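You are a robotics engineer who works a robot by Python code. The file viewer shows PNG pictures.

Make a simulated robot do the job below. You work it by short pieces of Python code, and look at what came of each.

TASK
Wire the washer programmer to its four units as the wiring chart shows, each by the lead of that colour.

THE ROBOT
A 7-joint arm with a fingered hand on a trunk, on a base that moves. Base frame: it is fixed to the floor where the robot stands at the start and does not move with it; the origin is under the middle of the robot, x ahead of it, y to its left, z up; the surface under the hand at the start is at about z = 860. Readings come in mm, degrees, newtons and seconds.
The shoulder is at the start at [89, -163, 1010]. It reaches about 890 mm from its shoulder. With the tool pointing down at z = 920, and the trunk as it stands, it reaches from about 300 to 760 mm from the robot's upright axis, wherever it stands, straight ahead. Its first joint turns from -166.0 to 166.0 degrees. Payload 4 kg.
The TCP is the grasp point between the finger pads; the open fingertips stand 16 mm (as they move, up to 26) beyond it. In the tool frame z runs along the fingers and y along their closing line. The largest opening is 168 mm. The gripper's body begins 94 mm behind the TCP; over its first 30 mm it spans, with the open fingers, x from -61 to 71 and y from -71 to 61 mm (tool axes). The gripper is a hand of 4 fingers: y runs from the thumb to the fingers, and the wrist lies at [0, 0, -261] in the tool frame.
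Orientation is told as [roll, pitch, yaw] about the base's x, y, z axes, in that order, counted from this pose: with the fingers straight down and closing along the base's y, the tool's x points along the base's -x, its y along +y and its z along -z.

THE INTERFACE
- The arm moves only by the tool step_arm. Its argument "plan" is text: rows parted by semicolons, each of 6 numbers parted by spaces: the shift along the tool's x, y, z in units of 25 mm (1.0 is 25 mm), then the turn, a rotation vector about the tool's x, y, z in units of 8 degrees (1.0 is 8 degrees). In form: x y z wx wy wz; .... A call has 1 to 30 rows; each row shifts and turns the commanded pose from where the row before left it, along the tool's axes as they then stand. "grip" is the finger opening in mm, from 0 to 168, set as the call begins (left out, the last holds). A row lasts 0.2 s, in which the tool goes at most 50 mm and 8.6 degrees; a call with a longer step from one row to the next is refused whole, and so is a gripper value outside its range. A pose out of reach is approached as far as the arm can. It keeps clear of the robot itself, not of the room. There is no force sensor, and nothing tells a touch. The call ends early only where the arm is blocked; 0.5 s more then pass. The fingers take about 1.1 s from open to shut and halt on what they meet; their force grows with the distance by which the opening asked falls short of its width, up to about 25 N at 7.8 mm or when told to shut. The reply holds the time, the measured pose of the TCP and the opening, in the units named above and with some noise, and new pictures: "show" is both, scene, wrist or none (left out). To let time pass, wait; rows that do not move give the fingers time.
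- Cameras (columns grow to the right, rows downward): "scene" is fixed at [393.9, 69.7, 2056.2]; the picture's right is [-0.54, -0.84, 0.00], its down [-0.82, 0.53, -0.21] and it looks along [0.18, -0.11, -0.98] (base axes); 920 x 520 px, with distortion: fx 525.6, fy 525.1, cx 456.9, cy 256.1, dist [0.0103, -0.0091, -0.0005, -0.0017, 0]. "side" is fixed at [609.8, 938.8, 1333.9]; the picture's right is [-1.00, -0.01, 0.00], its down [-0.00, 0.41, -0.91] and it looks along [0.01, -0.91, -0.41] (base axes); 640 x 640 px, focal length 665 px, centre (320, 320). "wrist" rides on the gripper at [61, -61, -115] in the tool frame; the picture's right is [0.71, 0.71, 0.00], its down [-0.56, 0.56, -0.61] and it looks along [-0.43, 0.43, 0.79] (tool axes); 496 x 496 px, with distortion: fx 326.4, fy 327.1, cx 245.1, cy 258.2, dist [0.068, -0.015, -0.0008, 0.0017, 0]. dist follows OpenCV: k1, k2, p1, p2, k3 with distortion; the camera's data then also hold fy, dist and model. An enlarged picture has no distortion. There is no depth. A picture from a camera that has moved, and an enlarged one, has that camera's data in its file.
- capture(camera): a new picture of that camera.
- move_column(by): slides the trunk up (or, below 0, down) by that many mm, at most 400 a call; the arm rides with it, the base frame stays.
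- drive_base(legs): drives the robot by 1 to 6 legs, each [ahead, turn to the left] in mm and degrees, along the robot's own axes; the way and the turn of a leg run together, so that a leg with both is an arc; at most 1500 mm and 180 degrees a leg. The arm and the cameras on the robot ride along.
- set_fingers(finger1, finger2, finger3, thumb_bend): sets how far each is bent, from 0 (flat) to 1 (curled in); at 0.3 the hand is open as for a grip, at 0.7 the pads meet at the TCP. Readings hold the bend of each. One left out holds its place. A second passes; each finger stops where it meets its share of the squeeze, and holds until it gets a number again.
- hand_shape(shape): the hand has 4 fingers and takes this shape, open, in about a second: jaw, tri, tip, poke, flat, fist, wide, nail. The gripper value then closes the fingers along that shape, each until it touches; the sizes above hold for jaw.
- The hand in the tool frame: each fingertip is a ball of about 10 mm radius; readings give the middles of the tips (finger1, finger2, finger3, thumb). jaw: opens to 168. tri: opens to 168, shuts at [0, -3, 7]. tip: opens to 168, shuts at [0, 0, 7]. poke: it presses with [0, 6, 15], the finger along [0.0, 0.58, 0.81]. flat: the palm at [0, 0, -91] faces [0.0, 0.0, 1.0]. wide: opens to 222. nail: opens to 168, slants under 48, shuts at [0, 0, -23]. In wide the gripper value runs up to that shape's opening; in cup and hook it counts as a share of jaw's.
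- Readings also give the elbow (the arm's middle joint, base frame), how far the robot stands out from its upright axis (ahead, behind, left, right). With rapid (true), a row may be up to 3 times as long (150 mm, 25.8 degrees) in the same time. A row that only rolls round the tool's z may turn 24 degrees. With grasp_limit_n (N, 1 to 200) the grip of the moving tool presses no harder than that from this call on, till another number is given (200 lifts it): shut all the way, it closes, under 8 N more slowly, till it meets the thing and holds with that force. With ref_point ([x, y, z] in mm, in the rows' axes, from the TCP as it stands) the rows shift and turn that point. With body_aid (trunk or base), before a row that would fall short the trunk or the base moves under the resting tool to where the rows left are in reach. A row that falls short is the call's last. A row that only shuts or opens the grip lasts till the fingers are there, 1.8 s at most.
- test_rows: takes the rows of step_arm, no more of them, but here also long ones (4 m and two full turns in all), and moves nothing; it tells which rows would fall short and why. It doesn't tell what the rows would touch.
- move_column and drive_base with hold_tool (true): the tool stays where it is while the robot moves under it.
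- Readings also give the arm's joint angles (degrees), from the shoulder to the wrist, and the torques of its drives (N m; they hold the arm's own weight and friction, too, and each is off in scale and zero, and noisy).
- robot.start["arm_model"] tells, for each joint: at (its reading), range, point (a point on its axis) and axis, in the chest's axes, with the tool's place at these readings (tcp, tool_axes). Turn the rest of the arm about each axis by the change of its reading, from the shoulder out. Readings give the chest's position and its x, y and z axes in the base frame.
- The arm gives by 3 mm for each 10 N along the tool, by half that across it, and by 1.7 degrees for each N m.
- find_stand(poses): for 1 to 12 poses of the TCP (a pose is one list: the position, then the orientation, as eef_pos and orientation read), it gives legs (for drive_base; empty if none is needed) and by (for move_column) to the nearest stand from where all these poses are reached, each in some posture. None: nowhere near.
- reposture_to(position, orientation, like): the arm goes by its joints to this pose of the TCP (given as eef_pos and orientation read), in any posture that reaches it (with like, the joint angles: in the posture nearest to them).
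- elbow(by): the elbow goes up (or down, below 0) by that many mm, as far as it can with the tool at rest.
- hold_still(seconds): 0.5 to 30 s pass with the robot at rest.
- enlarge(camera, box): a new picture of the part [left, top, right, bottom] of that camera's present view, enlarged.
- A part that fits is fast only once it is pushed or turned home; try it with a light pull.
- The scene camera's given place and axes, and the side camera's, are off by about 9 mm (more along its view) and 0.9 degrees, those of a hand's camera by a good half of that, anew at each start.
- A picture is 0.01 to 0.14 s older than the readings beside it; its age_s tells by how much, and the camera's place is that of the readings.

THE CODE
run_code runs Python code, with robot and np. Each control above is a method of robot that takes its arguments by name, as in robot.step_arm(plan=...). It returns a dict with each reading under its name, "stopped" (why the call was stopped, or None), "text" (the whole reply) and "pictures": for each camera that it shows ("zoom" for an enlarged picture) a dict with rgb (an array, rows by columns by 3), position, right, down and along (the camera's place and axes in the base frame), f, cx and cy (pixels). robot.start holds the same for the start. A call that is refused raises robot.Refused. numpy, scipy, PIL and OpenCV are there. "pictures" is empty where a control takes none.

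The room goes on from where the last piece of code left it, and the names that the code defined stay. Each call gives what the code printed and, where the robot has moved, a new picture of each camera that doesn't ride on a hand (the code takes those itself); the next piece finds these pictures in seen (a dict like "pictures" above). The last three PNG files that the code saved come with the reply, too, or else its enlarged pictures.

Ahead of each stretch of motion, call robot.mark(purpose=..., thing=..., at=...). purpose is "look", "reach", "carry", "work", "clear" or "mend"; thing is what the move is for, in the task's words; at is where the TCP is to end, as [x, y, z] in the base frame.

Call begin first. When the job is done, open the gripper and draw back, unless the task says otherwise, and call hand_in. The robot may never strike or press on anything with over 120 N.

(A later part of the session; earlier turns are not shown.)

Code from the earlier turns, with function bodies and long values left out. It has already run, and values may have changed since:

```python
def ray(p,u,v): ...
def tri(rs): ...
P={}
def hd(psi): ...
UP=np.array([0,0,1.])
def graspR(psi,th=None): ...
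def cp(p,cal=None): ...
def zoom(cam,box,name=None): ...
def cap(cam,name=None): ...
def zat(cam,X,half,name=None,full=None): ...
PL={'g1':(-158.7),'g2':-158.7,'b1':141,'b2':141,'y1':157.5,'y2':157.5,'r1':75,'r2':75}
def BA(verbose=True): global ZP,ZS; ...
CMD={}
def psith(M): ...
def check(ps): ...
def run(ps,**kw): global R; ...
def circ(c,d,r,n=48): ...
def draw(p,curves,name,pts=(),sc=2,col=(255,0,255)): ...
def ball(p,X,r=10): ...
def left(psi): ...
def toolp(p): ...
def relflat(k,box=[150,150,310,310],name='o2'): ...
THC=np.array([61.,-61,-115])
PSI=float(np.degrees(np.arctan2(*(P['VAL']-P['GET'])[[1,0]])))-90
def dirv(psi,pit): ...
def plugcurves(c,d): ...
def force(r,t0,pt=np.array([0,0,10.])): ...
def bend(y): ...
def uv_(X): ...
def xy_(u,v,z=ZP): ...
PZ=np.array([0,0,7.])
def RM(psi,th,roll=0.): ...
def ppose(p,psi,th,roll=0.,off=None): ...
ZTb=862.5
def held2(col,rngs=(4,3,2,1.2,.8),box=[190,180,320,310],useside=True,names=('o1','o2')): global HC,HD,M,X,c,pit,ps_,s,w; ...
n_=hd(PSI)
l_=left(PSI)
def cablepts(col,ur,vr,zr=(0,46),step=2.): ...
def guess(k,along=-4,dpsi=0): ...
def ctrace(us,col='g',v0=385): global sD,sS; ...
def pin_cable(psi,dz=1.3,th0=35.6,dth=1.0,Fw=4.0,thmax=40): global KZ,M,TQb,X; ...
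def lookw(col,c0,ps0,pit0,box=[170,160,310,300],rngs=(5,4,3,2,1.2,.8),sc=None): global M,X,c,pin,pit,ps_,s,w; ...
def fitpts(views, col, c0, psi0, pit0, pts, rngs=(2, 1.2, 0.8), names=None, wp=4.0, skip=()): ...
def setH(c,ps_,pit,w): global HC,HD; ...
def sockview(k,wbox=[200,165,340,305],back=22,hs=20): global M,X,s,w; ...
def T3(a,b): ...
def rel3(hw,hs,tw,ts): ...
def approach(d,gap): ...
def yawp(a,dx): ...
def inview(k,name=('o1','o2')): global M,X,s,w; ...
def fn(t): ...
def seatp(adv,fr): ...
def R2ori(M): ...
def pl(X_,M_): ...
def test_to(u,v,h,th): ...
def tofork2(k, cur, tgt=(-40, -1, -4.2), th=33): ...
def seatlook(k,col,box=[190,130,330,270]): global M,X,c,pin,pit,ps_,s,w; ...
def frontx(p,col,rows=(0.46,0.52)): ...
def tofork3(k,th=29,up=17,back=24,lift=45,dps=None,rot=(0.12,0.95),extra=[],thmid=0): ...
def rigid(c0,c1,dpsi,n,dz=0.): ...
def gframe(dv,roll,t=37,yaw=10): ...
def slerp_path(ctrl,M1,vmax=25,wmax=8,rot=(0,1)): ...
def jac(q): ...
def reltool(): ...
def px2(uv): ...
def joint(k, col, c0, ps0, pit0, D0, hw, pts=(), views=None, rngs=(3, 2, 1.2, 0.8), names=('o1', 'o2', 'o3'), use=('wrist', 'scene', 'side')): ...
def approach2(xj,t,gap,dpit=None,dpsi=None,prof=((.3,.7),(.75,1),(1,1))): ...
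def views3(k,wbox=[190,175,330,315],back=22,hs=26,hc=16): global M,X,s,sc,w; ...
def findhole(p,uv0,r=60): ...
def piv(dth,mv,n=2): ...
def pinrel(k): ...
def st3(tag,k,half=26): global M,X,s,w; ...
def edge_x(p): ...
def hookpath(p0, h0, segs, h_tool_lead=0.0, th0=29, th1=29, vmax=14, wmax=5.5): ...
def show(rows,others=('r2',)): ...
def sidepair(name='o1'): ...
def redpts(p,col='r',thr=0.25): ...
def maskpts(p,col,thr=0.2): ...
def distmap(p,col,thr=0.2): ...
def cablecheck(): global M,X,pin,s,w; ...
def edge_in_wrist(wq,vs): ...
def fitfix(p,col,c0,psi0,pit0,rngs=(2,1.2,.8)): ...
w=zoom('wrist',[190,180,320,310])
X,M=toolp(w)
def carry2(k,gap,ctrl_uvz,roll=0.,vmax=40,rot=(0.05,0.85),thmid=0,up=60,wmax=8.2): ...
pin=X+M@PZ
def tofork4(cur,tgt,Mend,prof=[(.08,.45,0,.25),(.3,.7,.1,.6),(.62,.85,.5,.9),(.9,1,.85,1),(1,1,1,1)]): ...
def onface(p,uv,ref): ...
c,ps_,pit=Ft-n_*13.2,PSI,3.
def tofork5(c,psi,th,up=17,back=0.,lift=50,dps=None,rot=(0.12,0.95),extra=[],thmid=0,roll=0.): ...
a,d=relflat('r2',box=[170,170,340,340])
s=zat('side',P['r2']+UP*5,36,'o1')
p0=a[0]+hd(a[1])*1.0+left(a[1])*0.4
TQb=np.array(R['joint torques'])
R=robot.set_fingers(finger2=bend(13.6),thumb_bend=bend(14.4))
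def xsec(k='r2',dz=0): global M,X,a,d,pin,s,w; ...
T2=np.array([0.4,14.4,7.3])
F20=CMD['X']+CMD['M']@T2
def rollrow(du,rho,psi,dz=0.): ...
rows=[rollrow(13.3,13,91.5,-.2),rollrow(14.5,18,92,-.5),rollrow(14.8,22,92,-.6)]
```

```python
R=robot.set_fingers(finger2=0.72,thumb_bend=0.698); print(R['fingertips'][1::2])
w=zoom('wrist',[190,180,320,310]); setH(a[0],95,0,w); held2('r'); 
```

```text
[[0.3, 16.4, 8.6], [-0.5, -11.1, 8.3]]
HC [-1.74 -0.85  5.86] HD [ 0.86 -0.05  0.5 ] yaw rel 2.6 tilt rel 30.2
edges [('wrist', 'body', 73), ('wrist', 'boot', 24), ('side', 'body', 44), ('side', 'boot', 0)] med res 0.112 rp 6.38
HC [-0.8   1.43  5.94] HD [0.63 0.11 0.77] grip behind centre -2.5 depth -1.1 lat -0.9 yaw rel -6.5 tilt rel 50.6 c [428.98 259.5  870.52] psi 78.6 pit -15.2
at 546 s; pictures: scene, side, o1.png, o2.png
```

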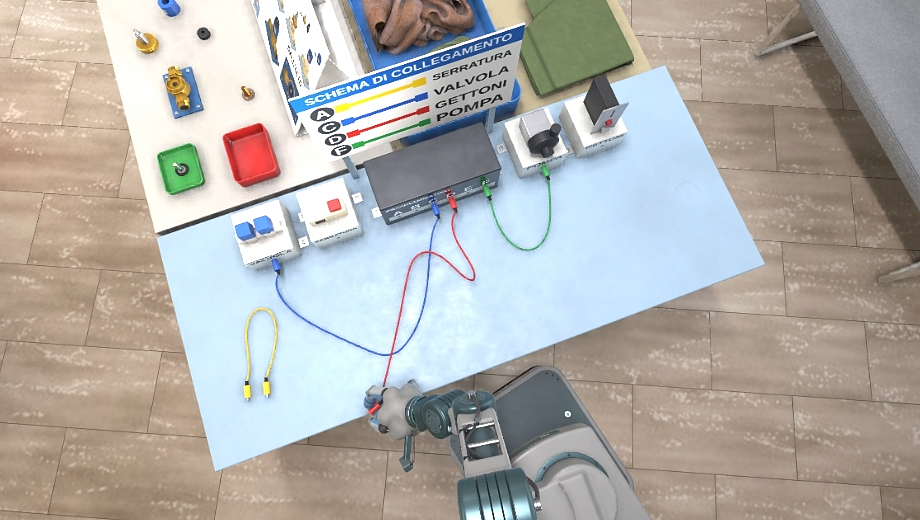

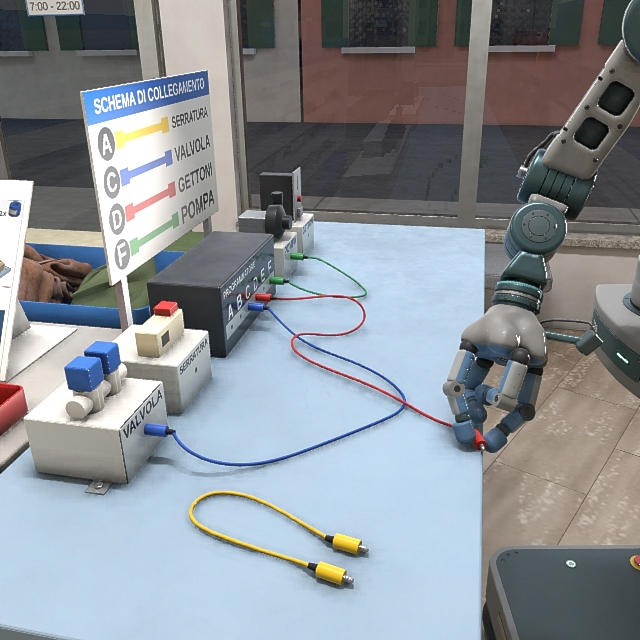

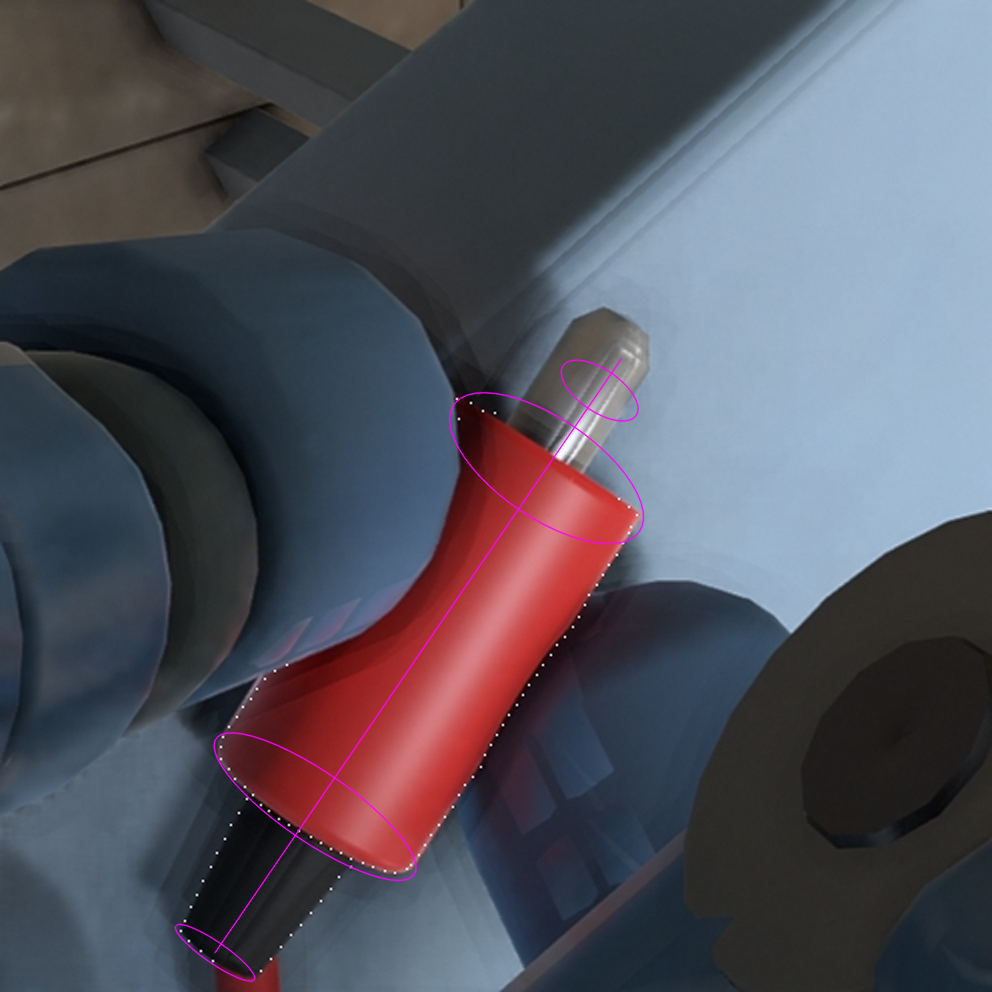

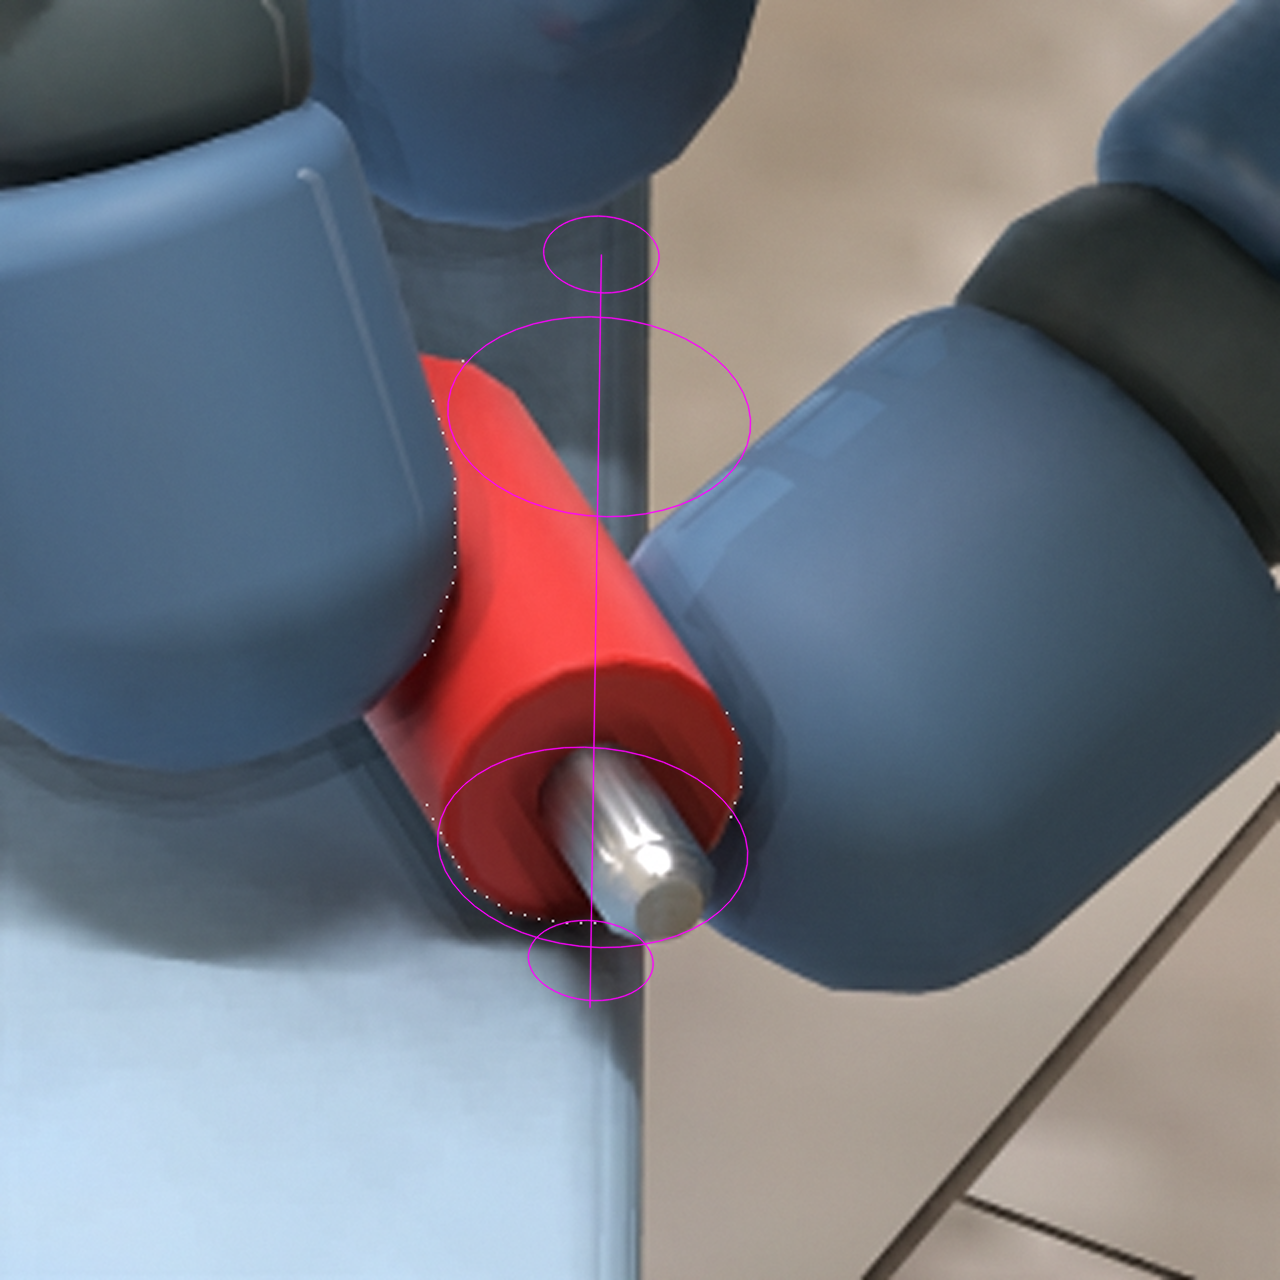

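```python
HC=np.array([-1.4,1.5,6.3]); HD=np.array([0.86,-0.07,0.5]); HD/=np.linalg.norm(HD)
robot.mark(purpose='carry',thing='red plug to GETTONI',at=[float(v) for v in P['GET']-n_*14])
X0=CMD['X'].copy(); M0=CMD['M'].copy()
rows=[(X0+UP*z_+n_*o_,RM(92,31,-22+r_)) for z_,o_,r_ in [(2,-.4,0),(7,-.4,1),(16,2,4),(27,7,9)]]; print(check(rows)[:30])
run(rows); held2('r',useside=False,names=('o1',),rngs=(2,1.2,.8)); print(R['fingertips'][1::2]); s=zat('side',c,24); draw(s,plugcurves(c,dirv(ps_,pit)),'o2')
sG=zat('side',P['GET']+UP*55+n_*10,36,'o3')
```

```text
every row is in reach
fingerti
t 546.9 pos [434.7, 257.0, 901.5] err [-1.58, -0.52, 0.17] [0.12, -0.26, 0.04] q [-76.9, 95.3, 15.1, 133.9, -37.8, 25.3, -5.7] stopped None
edges [('wrist', 'body', 82), ('wrist', 'boot', 25)] med res 0.059 rp 6.68
HC [-2.67  3.34  8.61] HD [ 0.89 -0.12  0.44] grip behind centre -2.1 depth 1.9 lat 0.1 yaw rel 7.1 tilt rel 26.2 c [439.67 257.4  895.17] psi 100.1 pit 3.2
[[0.3, 16.4, 8.6], [-0.1, -10.2, 7.0]]
at 547 s; pictures: scene, side, o1.png, o2.png, o3.png
```

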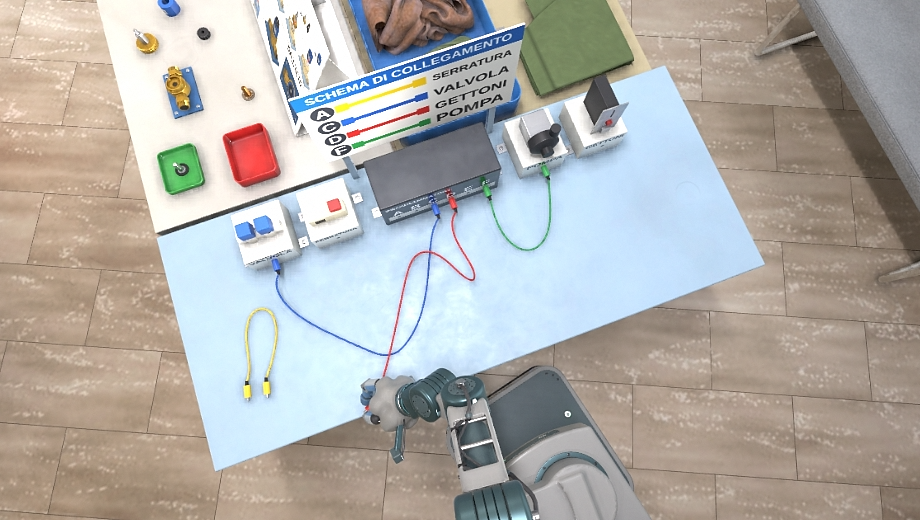

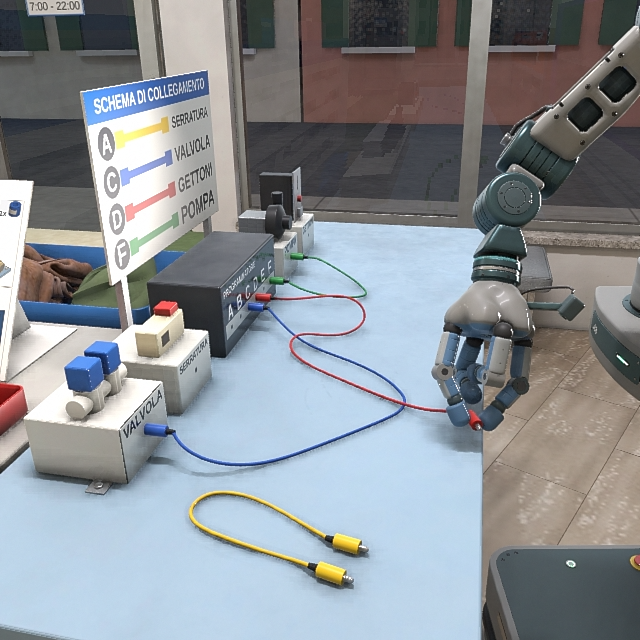

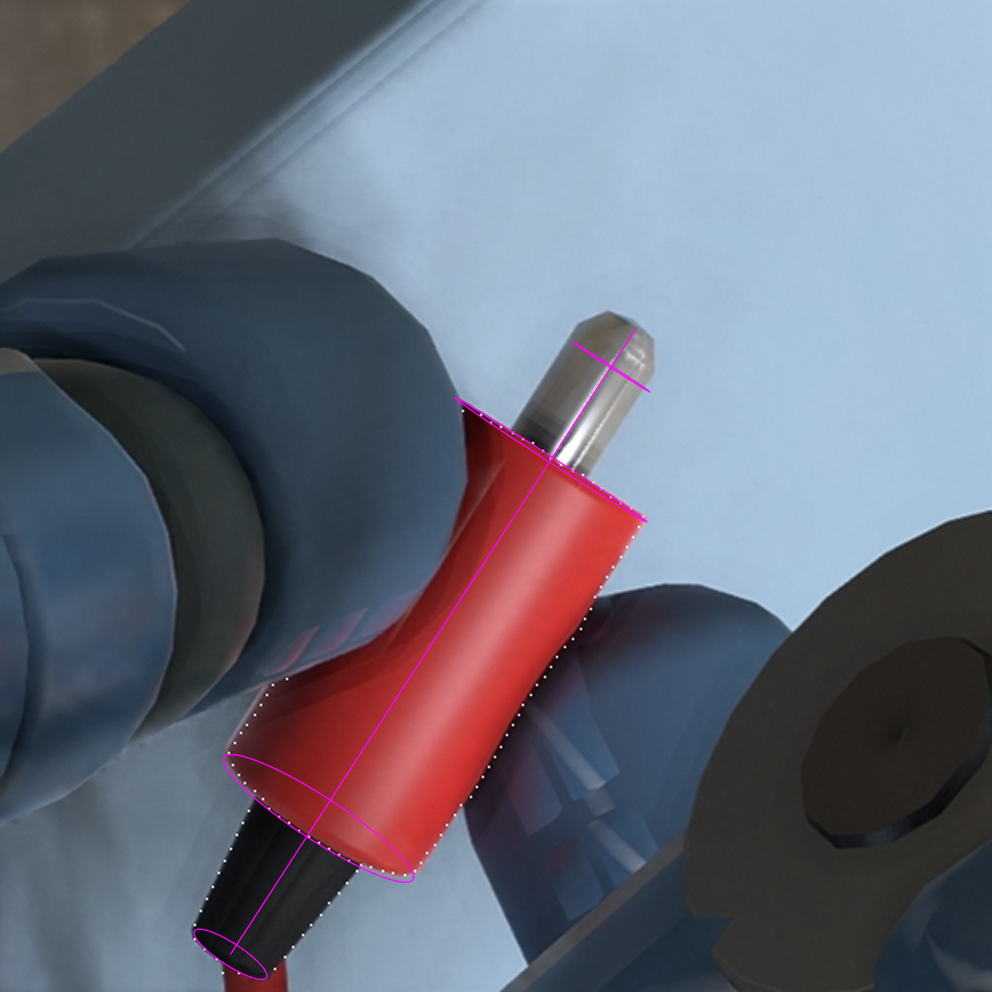

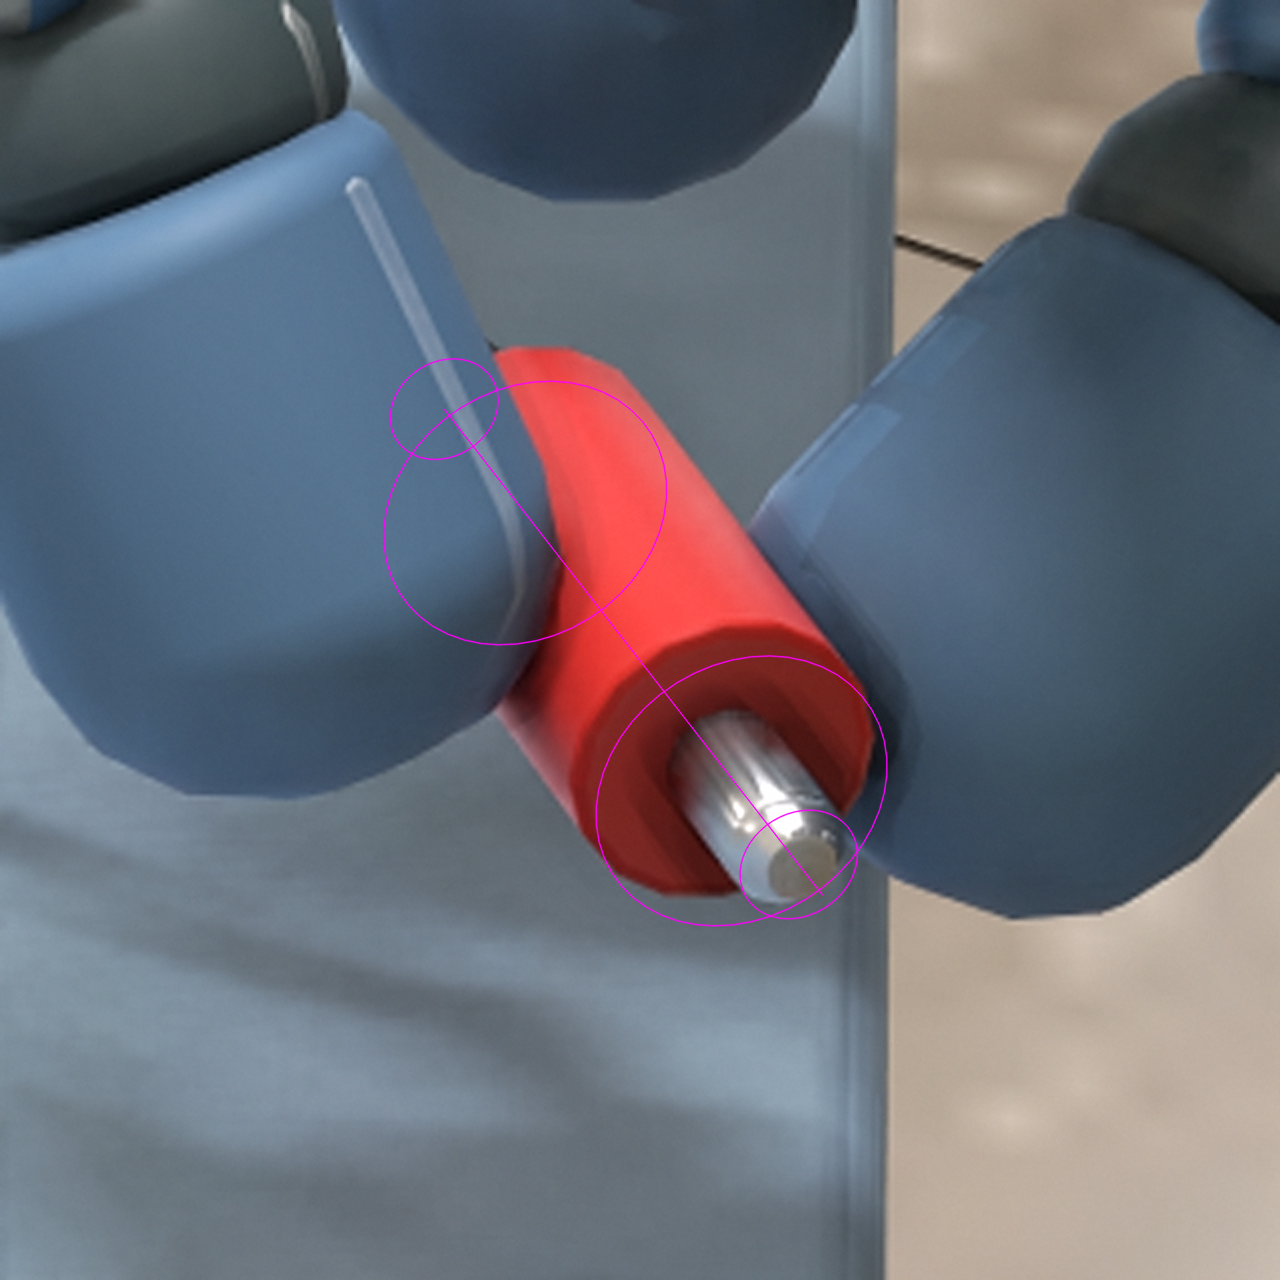

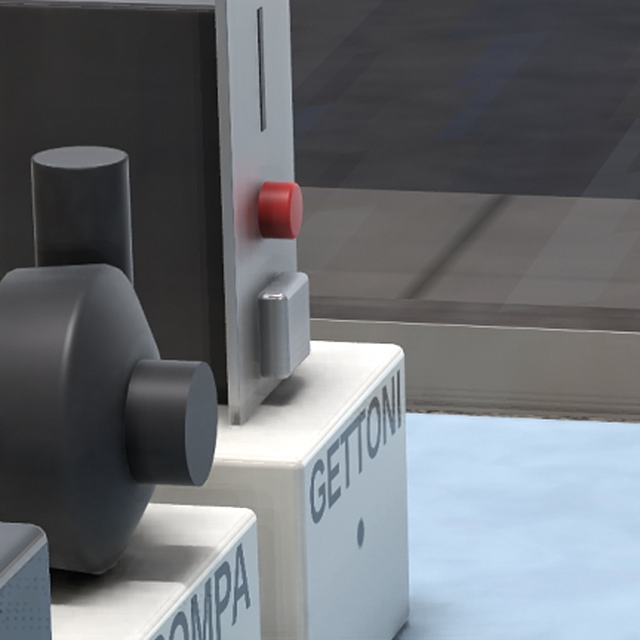

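```python
sS=zat('scene',P['GET']+n_*20+UP*40,30,'o1')
o,d=ray(cp(w),(895+.5)/2-.5,(742+.5)/2-.5); ot=M.T@(o-X); dt=M.T@d
for y in (-9,-11,-13):
    h=ot+dt*(y-ot[1])/dt[1]; o2,d2=ray(cp(w),(895+.5)/2-.5,(545+.5)/2-.5); d2=M.T@d2; e=ot+d2*(y-ot[1])/d2[1]; print(y,h,np.linalg.norm(e-h))
cam=THC; print(THC)
```

```text
-9 [ 33.27  -9.   -39.67] 10.25983050126129
-11 [ 34.4 -11.  -42.2] 9.877750404301311
-13 [ 35.53 -13.   -44.73] 9.495670307341307
[  61.  -61. -115.]
at 547 s; pictures: o1.png
```

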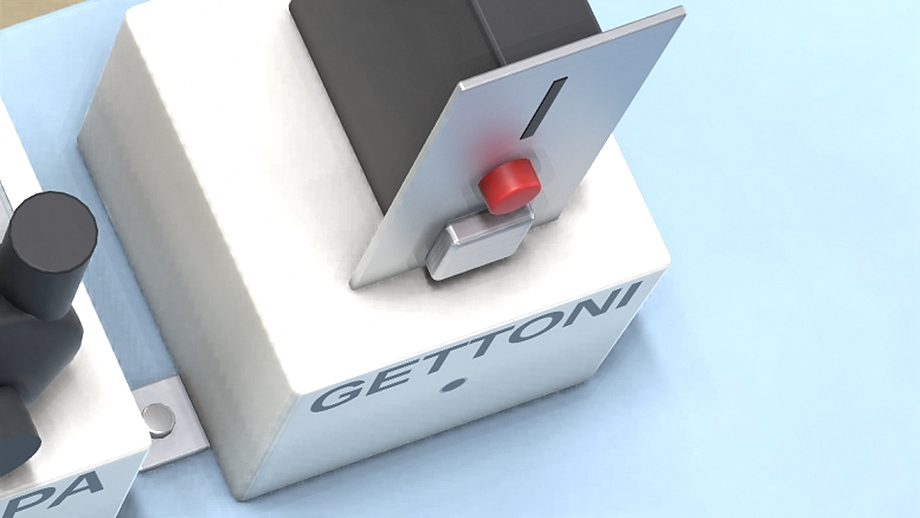

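```python
def T2v(a,b): return tri([ray(cp(sS),*a),ray(cp(sG),*b)])
Hg=T2v((454,386),(360,533)); print('hole',Hg,P['GET'])
for nm,a_,b_ in [('button front',(516,199),(296,210)),('tray top-left front',(457,246),(288,296)),('box top-left front',(297,394),(303,465)),('plate top left',(461,84),(226,-30))]:
    Q,e=T2v(a_,b_); q_=Q-Hg[0]; print(nm,'n %.1f l %.1f z %.1f'%(q_@n_,q_@l_,q_[2]),np.round(e,1))
for th in (24,27,30,33,36):
    Mx=graspR(0,th); out=[]
    for nm,pt,r_ in [('joint',(34.4,0,-42.2),10.3),('f1 root',(50,0,-92),13),('body',(71,0,-109),0),('cam',(61,-61,-115),20)]:
        q_=Mx@(np.array(pt)-PZ); out.append('%s fwd %.1f up %.0f'%(nm,q_[0]+r_,q_[2]))
    print(th,out)
```

```text
hole (array([ 655.03, -499.82,  901.8 ]), [0.229728548972082, 0.229728548972432]) [ 655.23 -499.66  902.06]
button front n 14.6 l 0.1 z 81.9 [0.1 0.1]
tray top-left front n 14.5 l 11.0 z 63.1 [0.2 0.2]
box top-left front n 0.7 l 54.1 z 33.1 [0.4 0.4]
plate top left n 22.5 l 30.7 z 146.8 [0.5 0.5]
24 ['joint fwd 21.7 up 59', 'f1 root fwd 18.4 up 111', 'body fwd 17.7 up 135', 'cam fwd 26.1 up 136']
27 ['joint fwd 18.6 up 59', 'f1 root fwd 12.6 up 111', 'body fwd 10.6 up 136', 'cam fwd 19.0 up 136']
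30 ['joint fwd 15.5 up 60', 'f1 root fwd 6.8 up 111', 'body fwd 3.5 up 136', 'cam fwd 11.8 up 136']
33 ['joint fwd 12.4 up 60', 'f1 root fwd 1.0 up 110', 'body fwd -3.6 up 136', 'cam fwd 4.7 up 136']
36 ['joint fwd 9.2 up 60', 'f1 root fwd -4.7 up 109', 'body fwd -10.7 up 136', 'cam fwd -2.4 up 135']
at 547 s; pictures: none, as the robot has not moved
```

```python
HC=np.array([-2.2,2.8,7.8]); HD=np.array([0.88,-0.11,0.46]); HD/=np.linalg.norm(HD)
OFF=np.array([1.0,0.5,0])
for ctrl in ([(150,880,220),(150,520,220),(120,230,170)],[(220,880,220),(220,520,220),(170,230,170)]):
  for rot in ((0.05,0.85),(0.2,0.9)):
    for thm in (0,-12):
        ps=carry2('GET',18,ctrl,roll=0,thmid=thm,rot=rot,vmax=44,up=40); print(ctrl[0],rot,thm,len(ps),check(ps).split('\n')[0][:170])
ps=carry2('GET',18,[(150,880,220),(150,520,220),(120,230,170)],roll=0,vmax=44,up=40)
print([(uv_(X_).round(0).tolist(),round(X_[2]-ZTb),round(psith(M_)[0])) for X_,M_ in ps[::2]])
```

```text
(150, 880, 220) (0.05, 0.85) 0 22 every row is in reach
(150, 880, 220) (0.05, 0.85) -12 22 every row is in reach
(150, 880, 220) (0.2, 0.9) 0 22 every row is in reach
(150, 880, 220) (0.2, 0.9) -12 23 every row is in reach
(220, 880, 220) (0.05, 0.85) 0 22 every row is in reach
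(220, 880, 220) (0.05, 0.85) -12 22 every row is in reach
(220, 880, 220) (0.2, 0.9) 0 23 every row is in reach
(220, 880, 220) (0.2, 0.9) -12 23 every row is in reach
[([16.0, 940.0], 57, 91), ([49.0, 898.0], 105, 75), ([81.0, 825.0], 142, 62), ([104.0, 743.0], 163, 51), ([122.0, 658.0], 174, 41), ([137.0, 572.0], 176, 32), ([152.0, 486.0], 170, 22), ([170.0, 402.0], 156, 12), ([199.0, 324.0], 130, -1), ([250.0, 269.0], 92, -17), ([325.0, 255.0], 54, -19)]
at 547 s; pictures: scene, side
```

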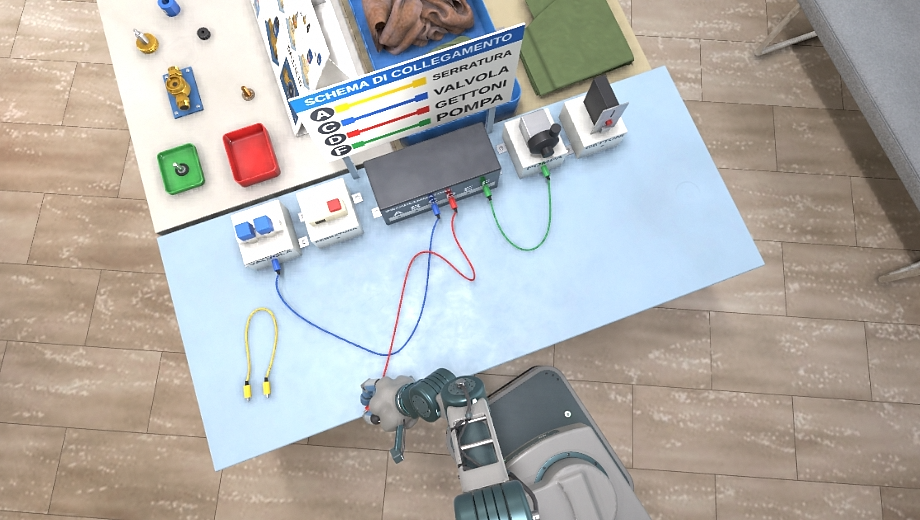

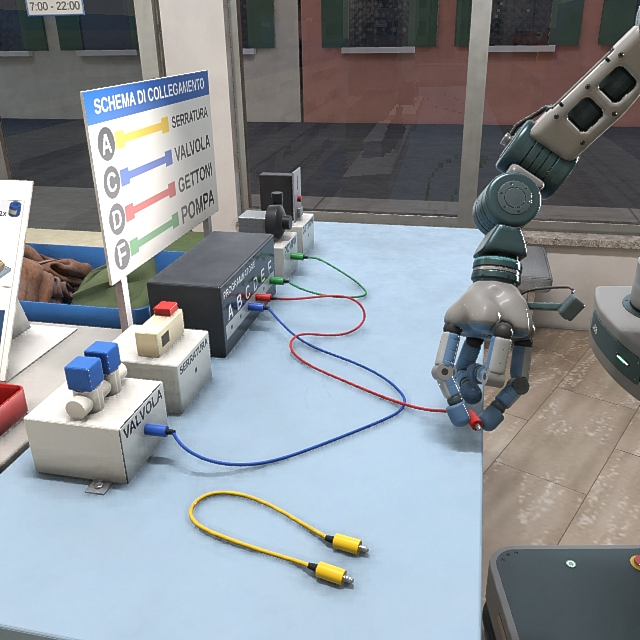

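```python
run(ps[:18]); zat('side',xy_(230,520,900),100,'o1');
```

```text
t 551.1 pos [501.3, -428.6, 970.7] err [-1.2, -3.37, -3.56] [0.53, -0.13, 0.66] q [-7.8, 85.8, 37.3, 76.3, -40.1, 47.6, 54.4] stopped None
at 551 s; pictures: scene, side, o1.png
```

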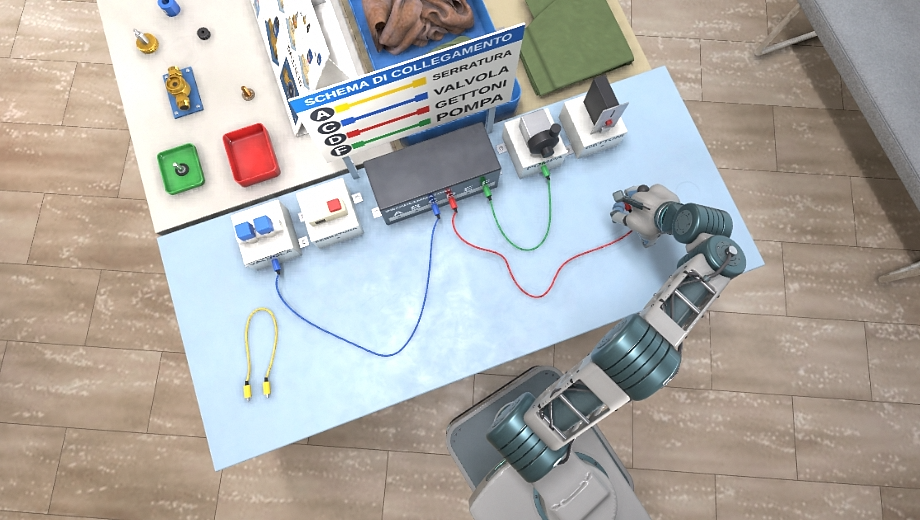

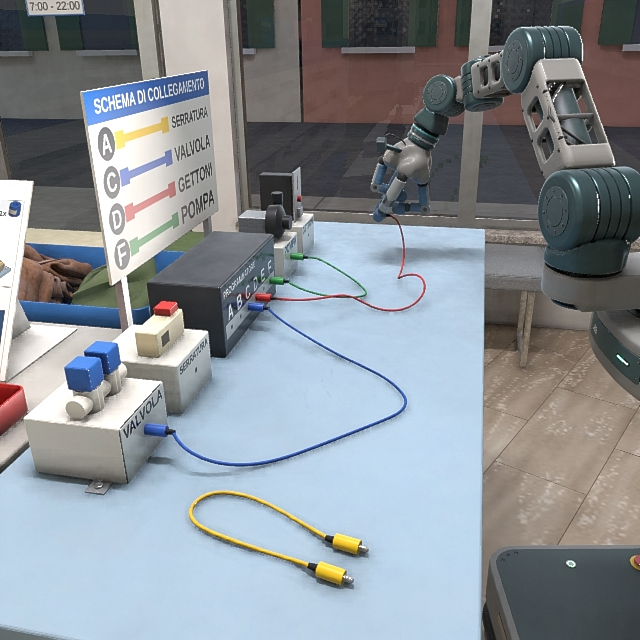

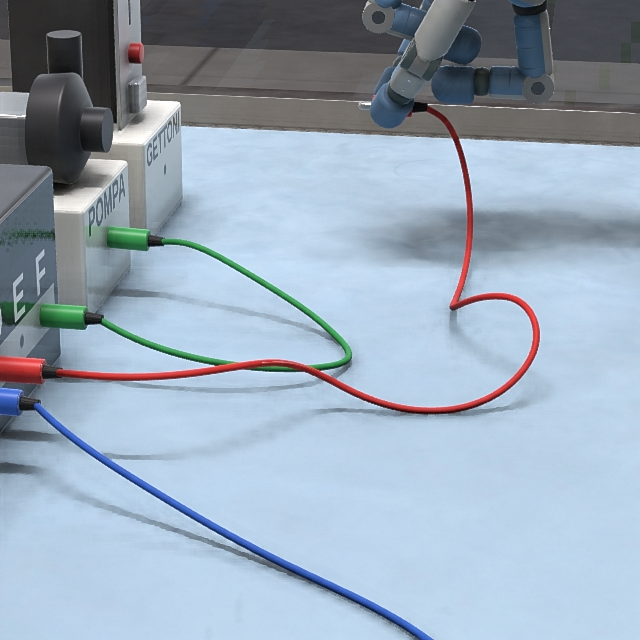

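```python
run(ps[18:]); sockview('GET',hs=18); print(R['fingertips'][1::2]); sc=zat('scene',P['GET']-n_*22,18,'o3')
```

```text
t 552.5 pos [617.7, -487.5, 907.3] err [1.2, -0.19, -2.67] [0.07, -0.18, 0.25] q [2.5, 60.5, 56.8, 54.8, -26.7, 44.4, 68.3] stopped None
[[0.0, 18.2, 9.1], [-0.1, -10.2, 7.0]]
at 552 s; pictures: scene, side, o1.png, o2.png, o3.png
```

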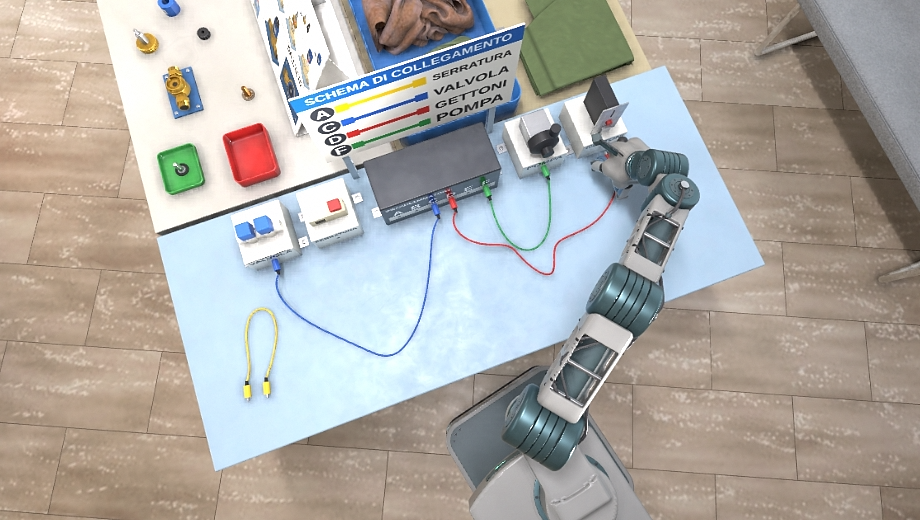

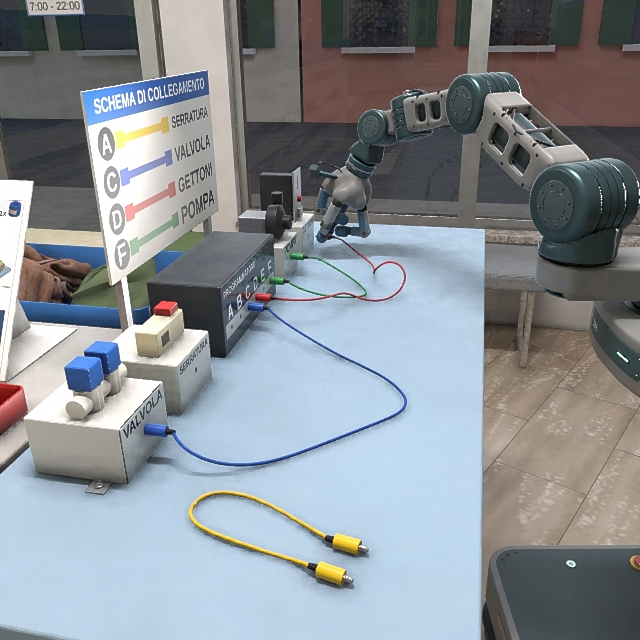

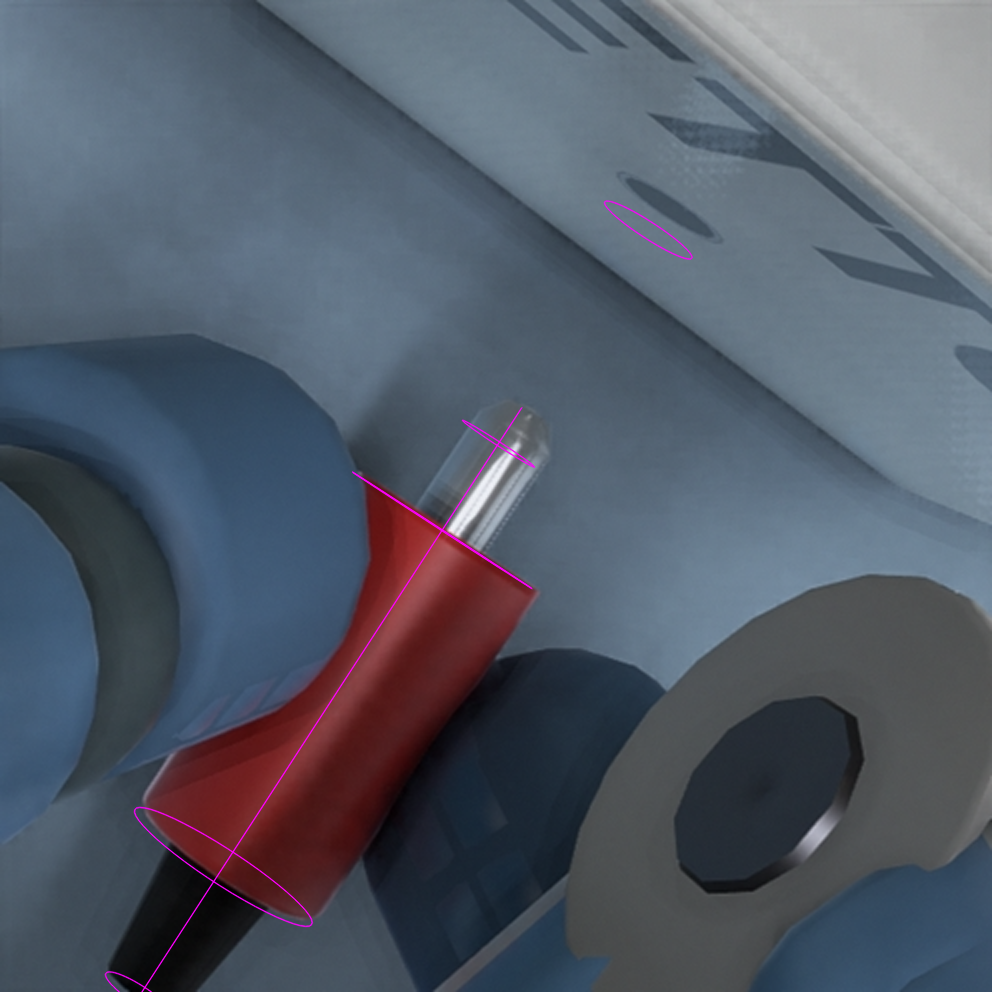

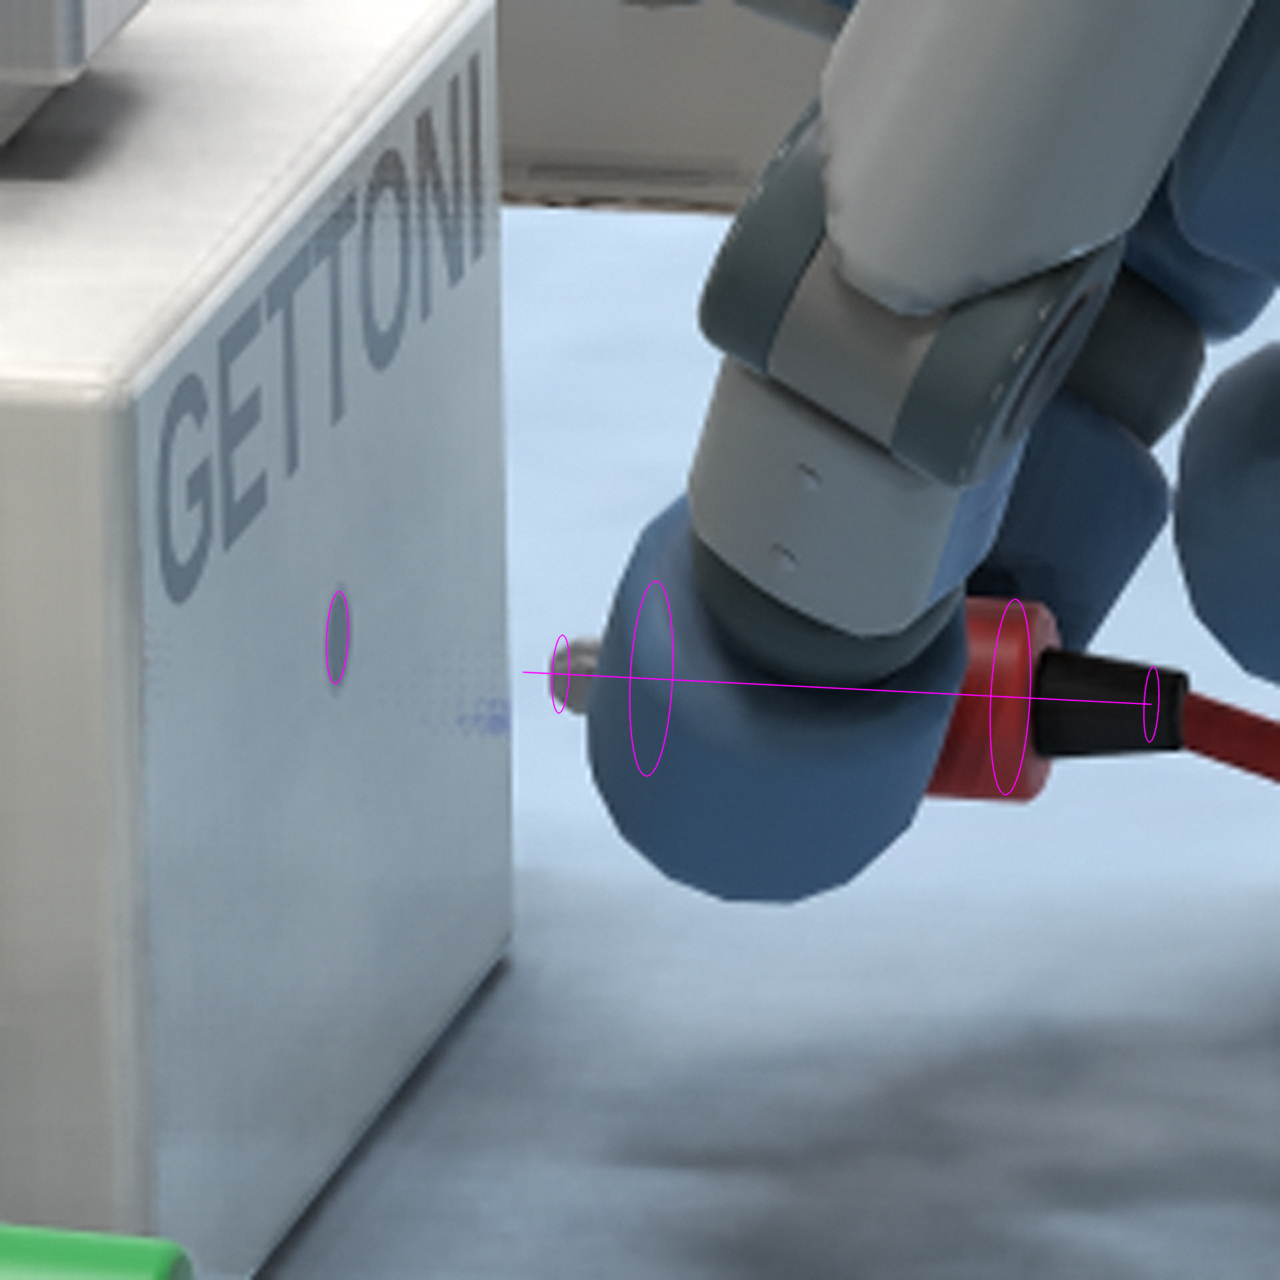

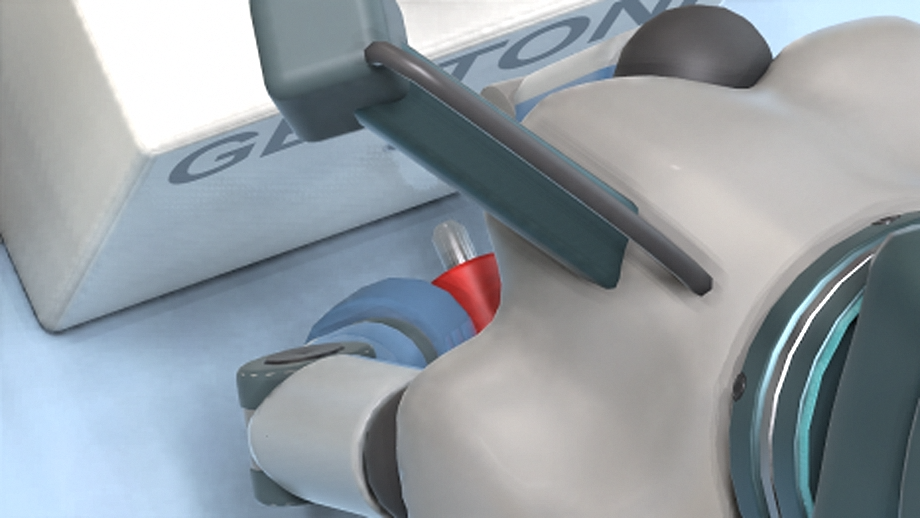

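```python
d=rel3((670,207),(338,638),(531,410),(553,674))
cc,p_,t_=fitpts([w,s],'r',X+M@HC,PSI,0.,[(0,22,(531,410)),(1,22,(553,674)),(1,-22.8,(1183,711))],names=('o1','o2'))
views3('GET',wbox=[200,165,340,305],hs=18)
xj,t=joint('GET','r',X+M@HC-n_*2,p_,t_,[2,0,0],(670,207),pts=[('wrist',22,(531,410)),('side',22,(553,674)),('side',-22.8,(1183,711))],names=None)
```

```text
tip-hole along -15.08 left -0.86 up -2.23 [0.93 1.06] [ 656.11 -500.62  901.78]
rp 6.67 side shift -2.2 psi -12.9 pit 0.3
[('wrist', 81), ('scene', 16), ('side', 22)] res 0.08 psi -13.1 pit 0.2 tip-hole -15.26 -0.64 -2.00 D [ 1.9 -1.3 -0.9]
at 552 s; pictures: o1.png, o2.png
```

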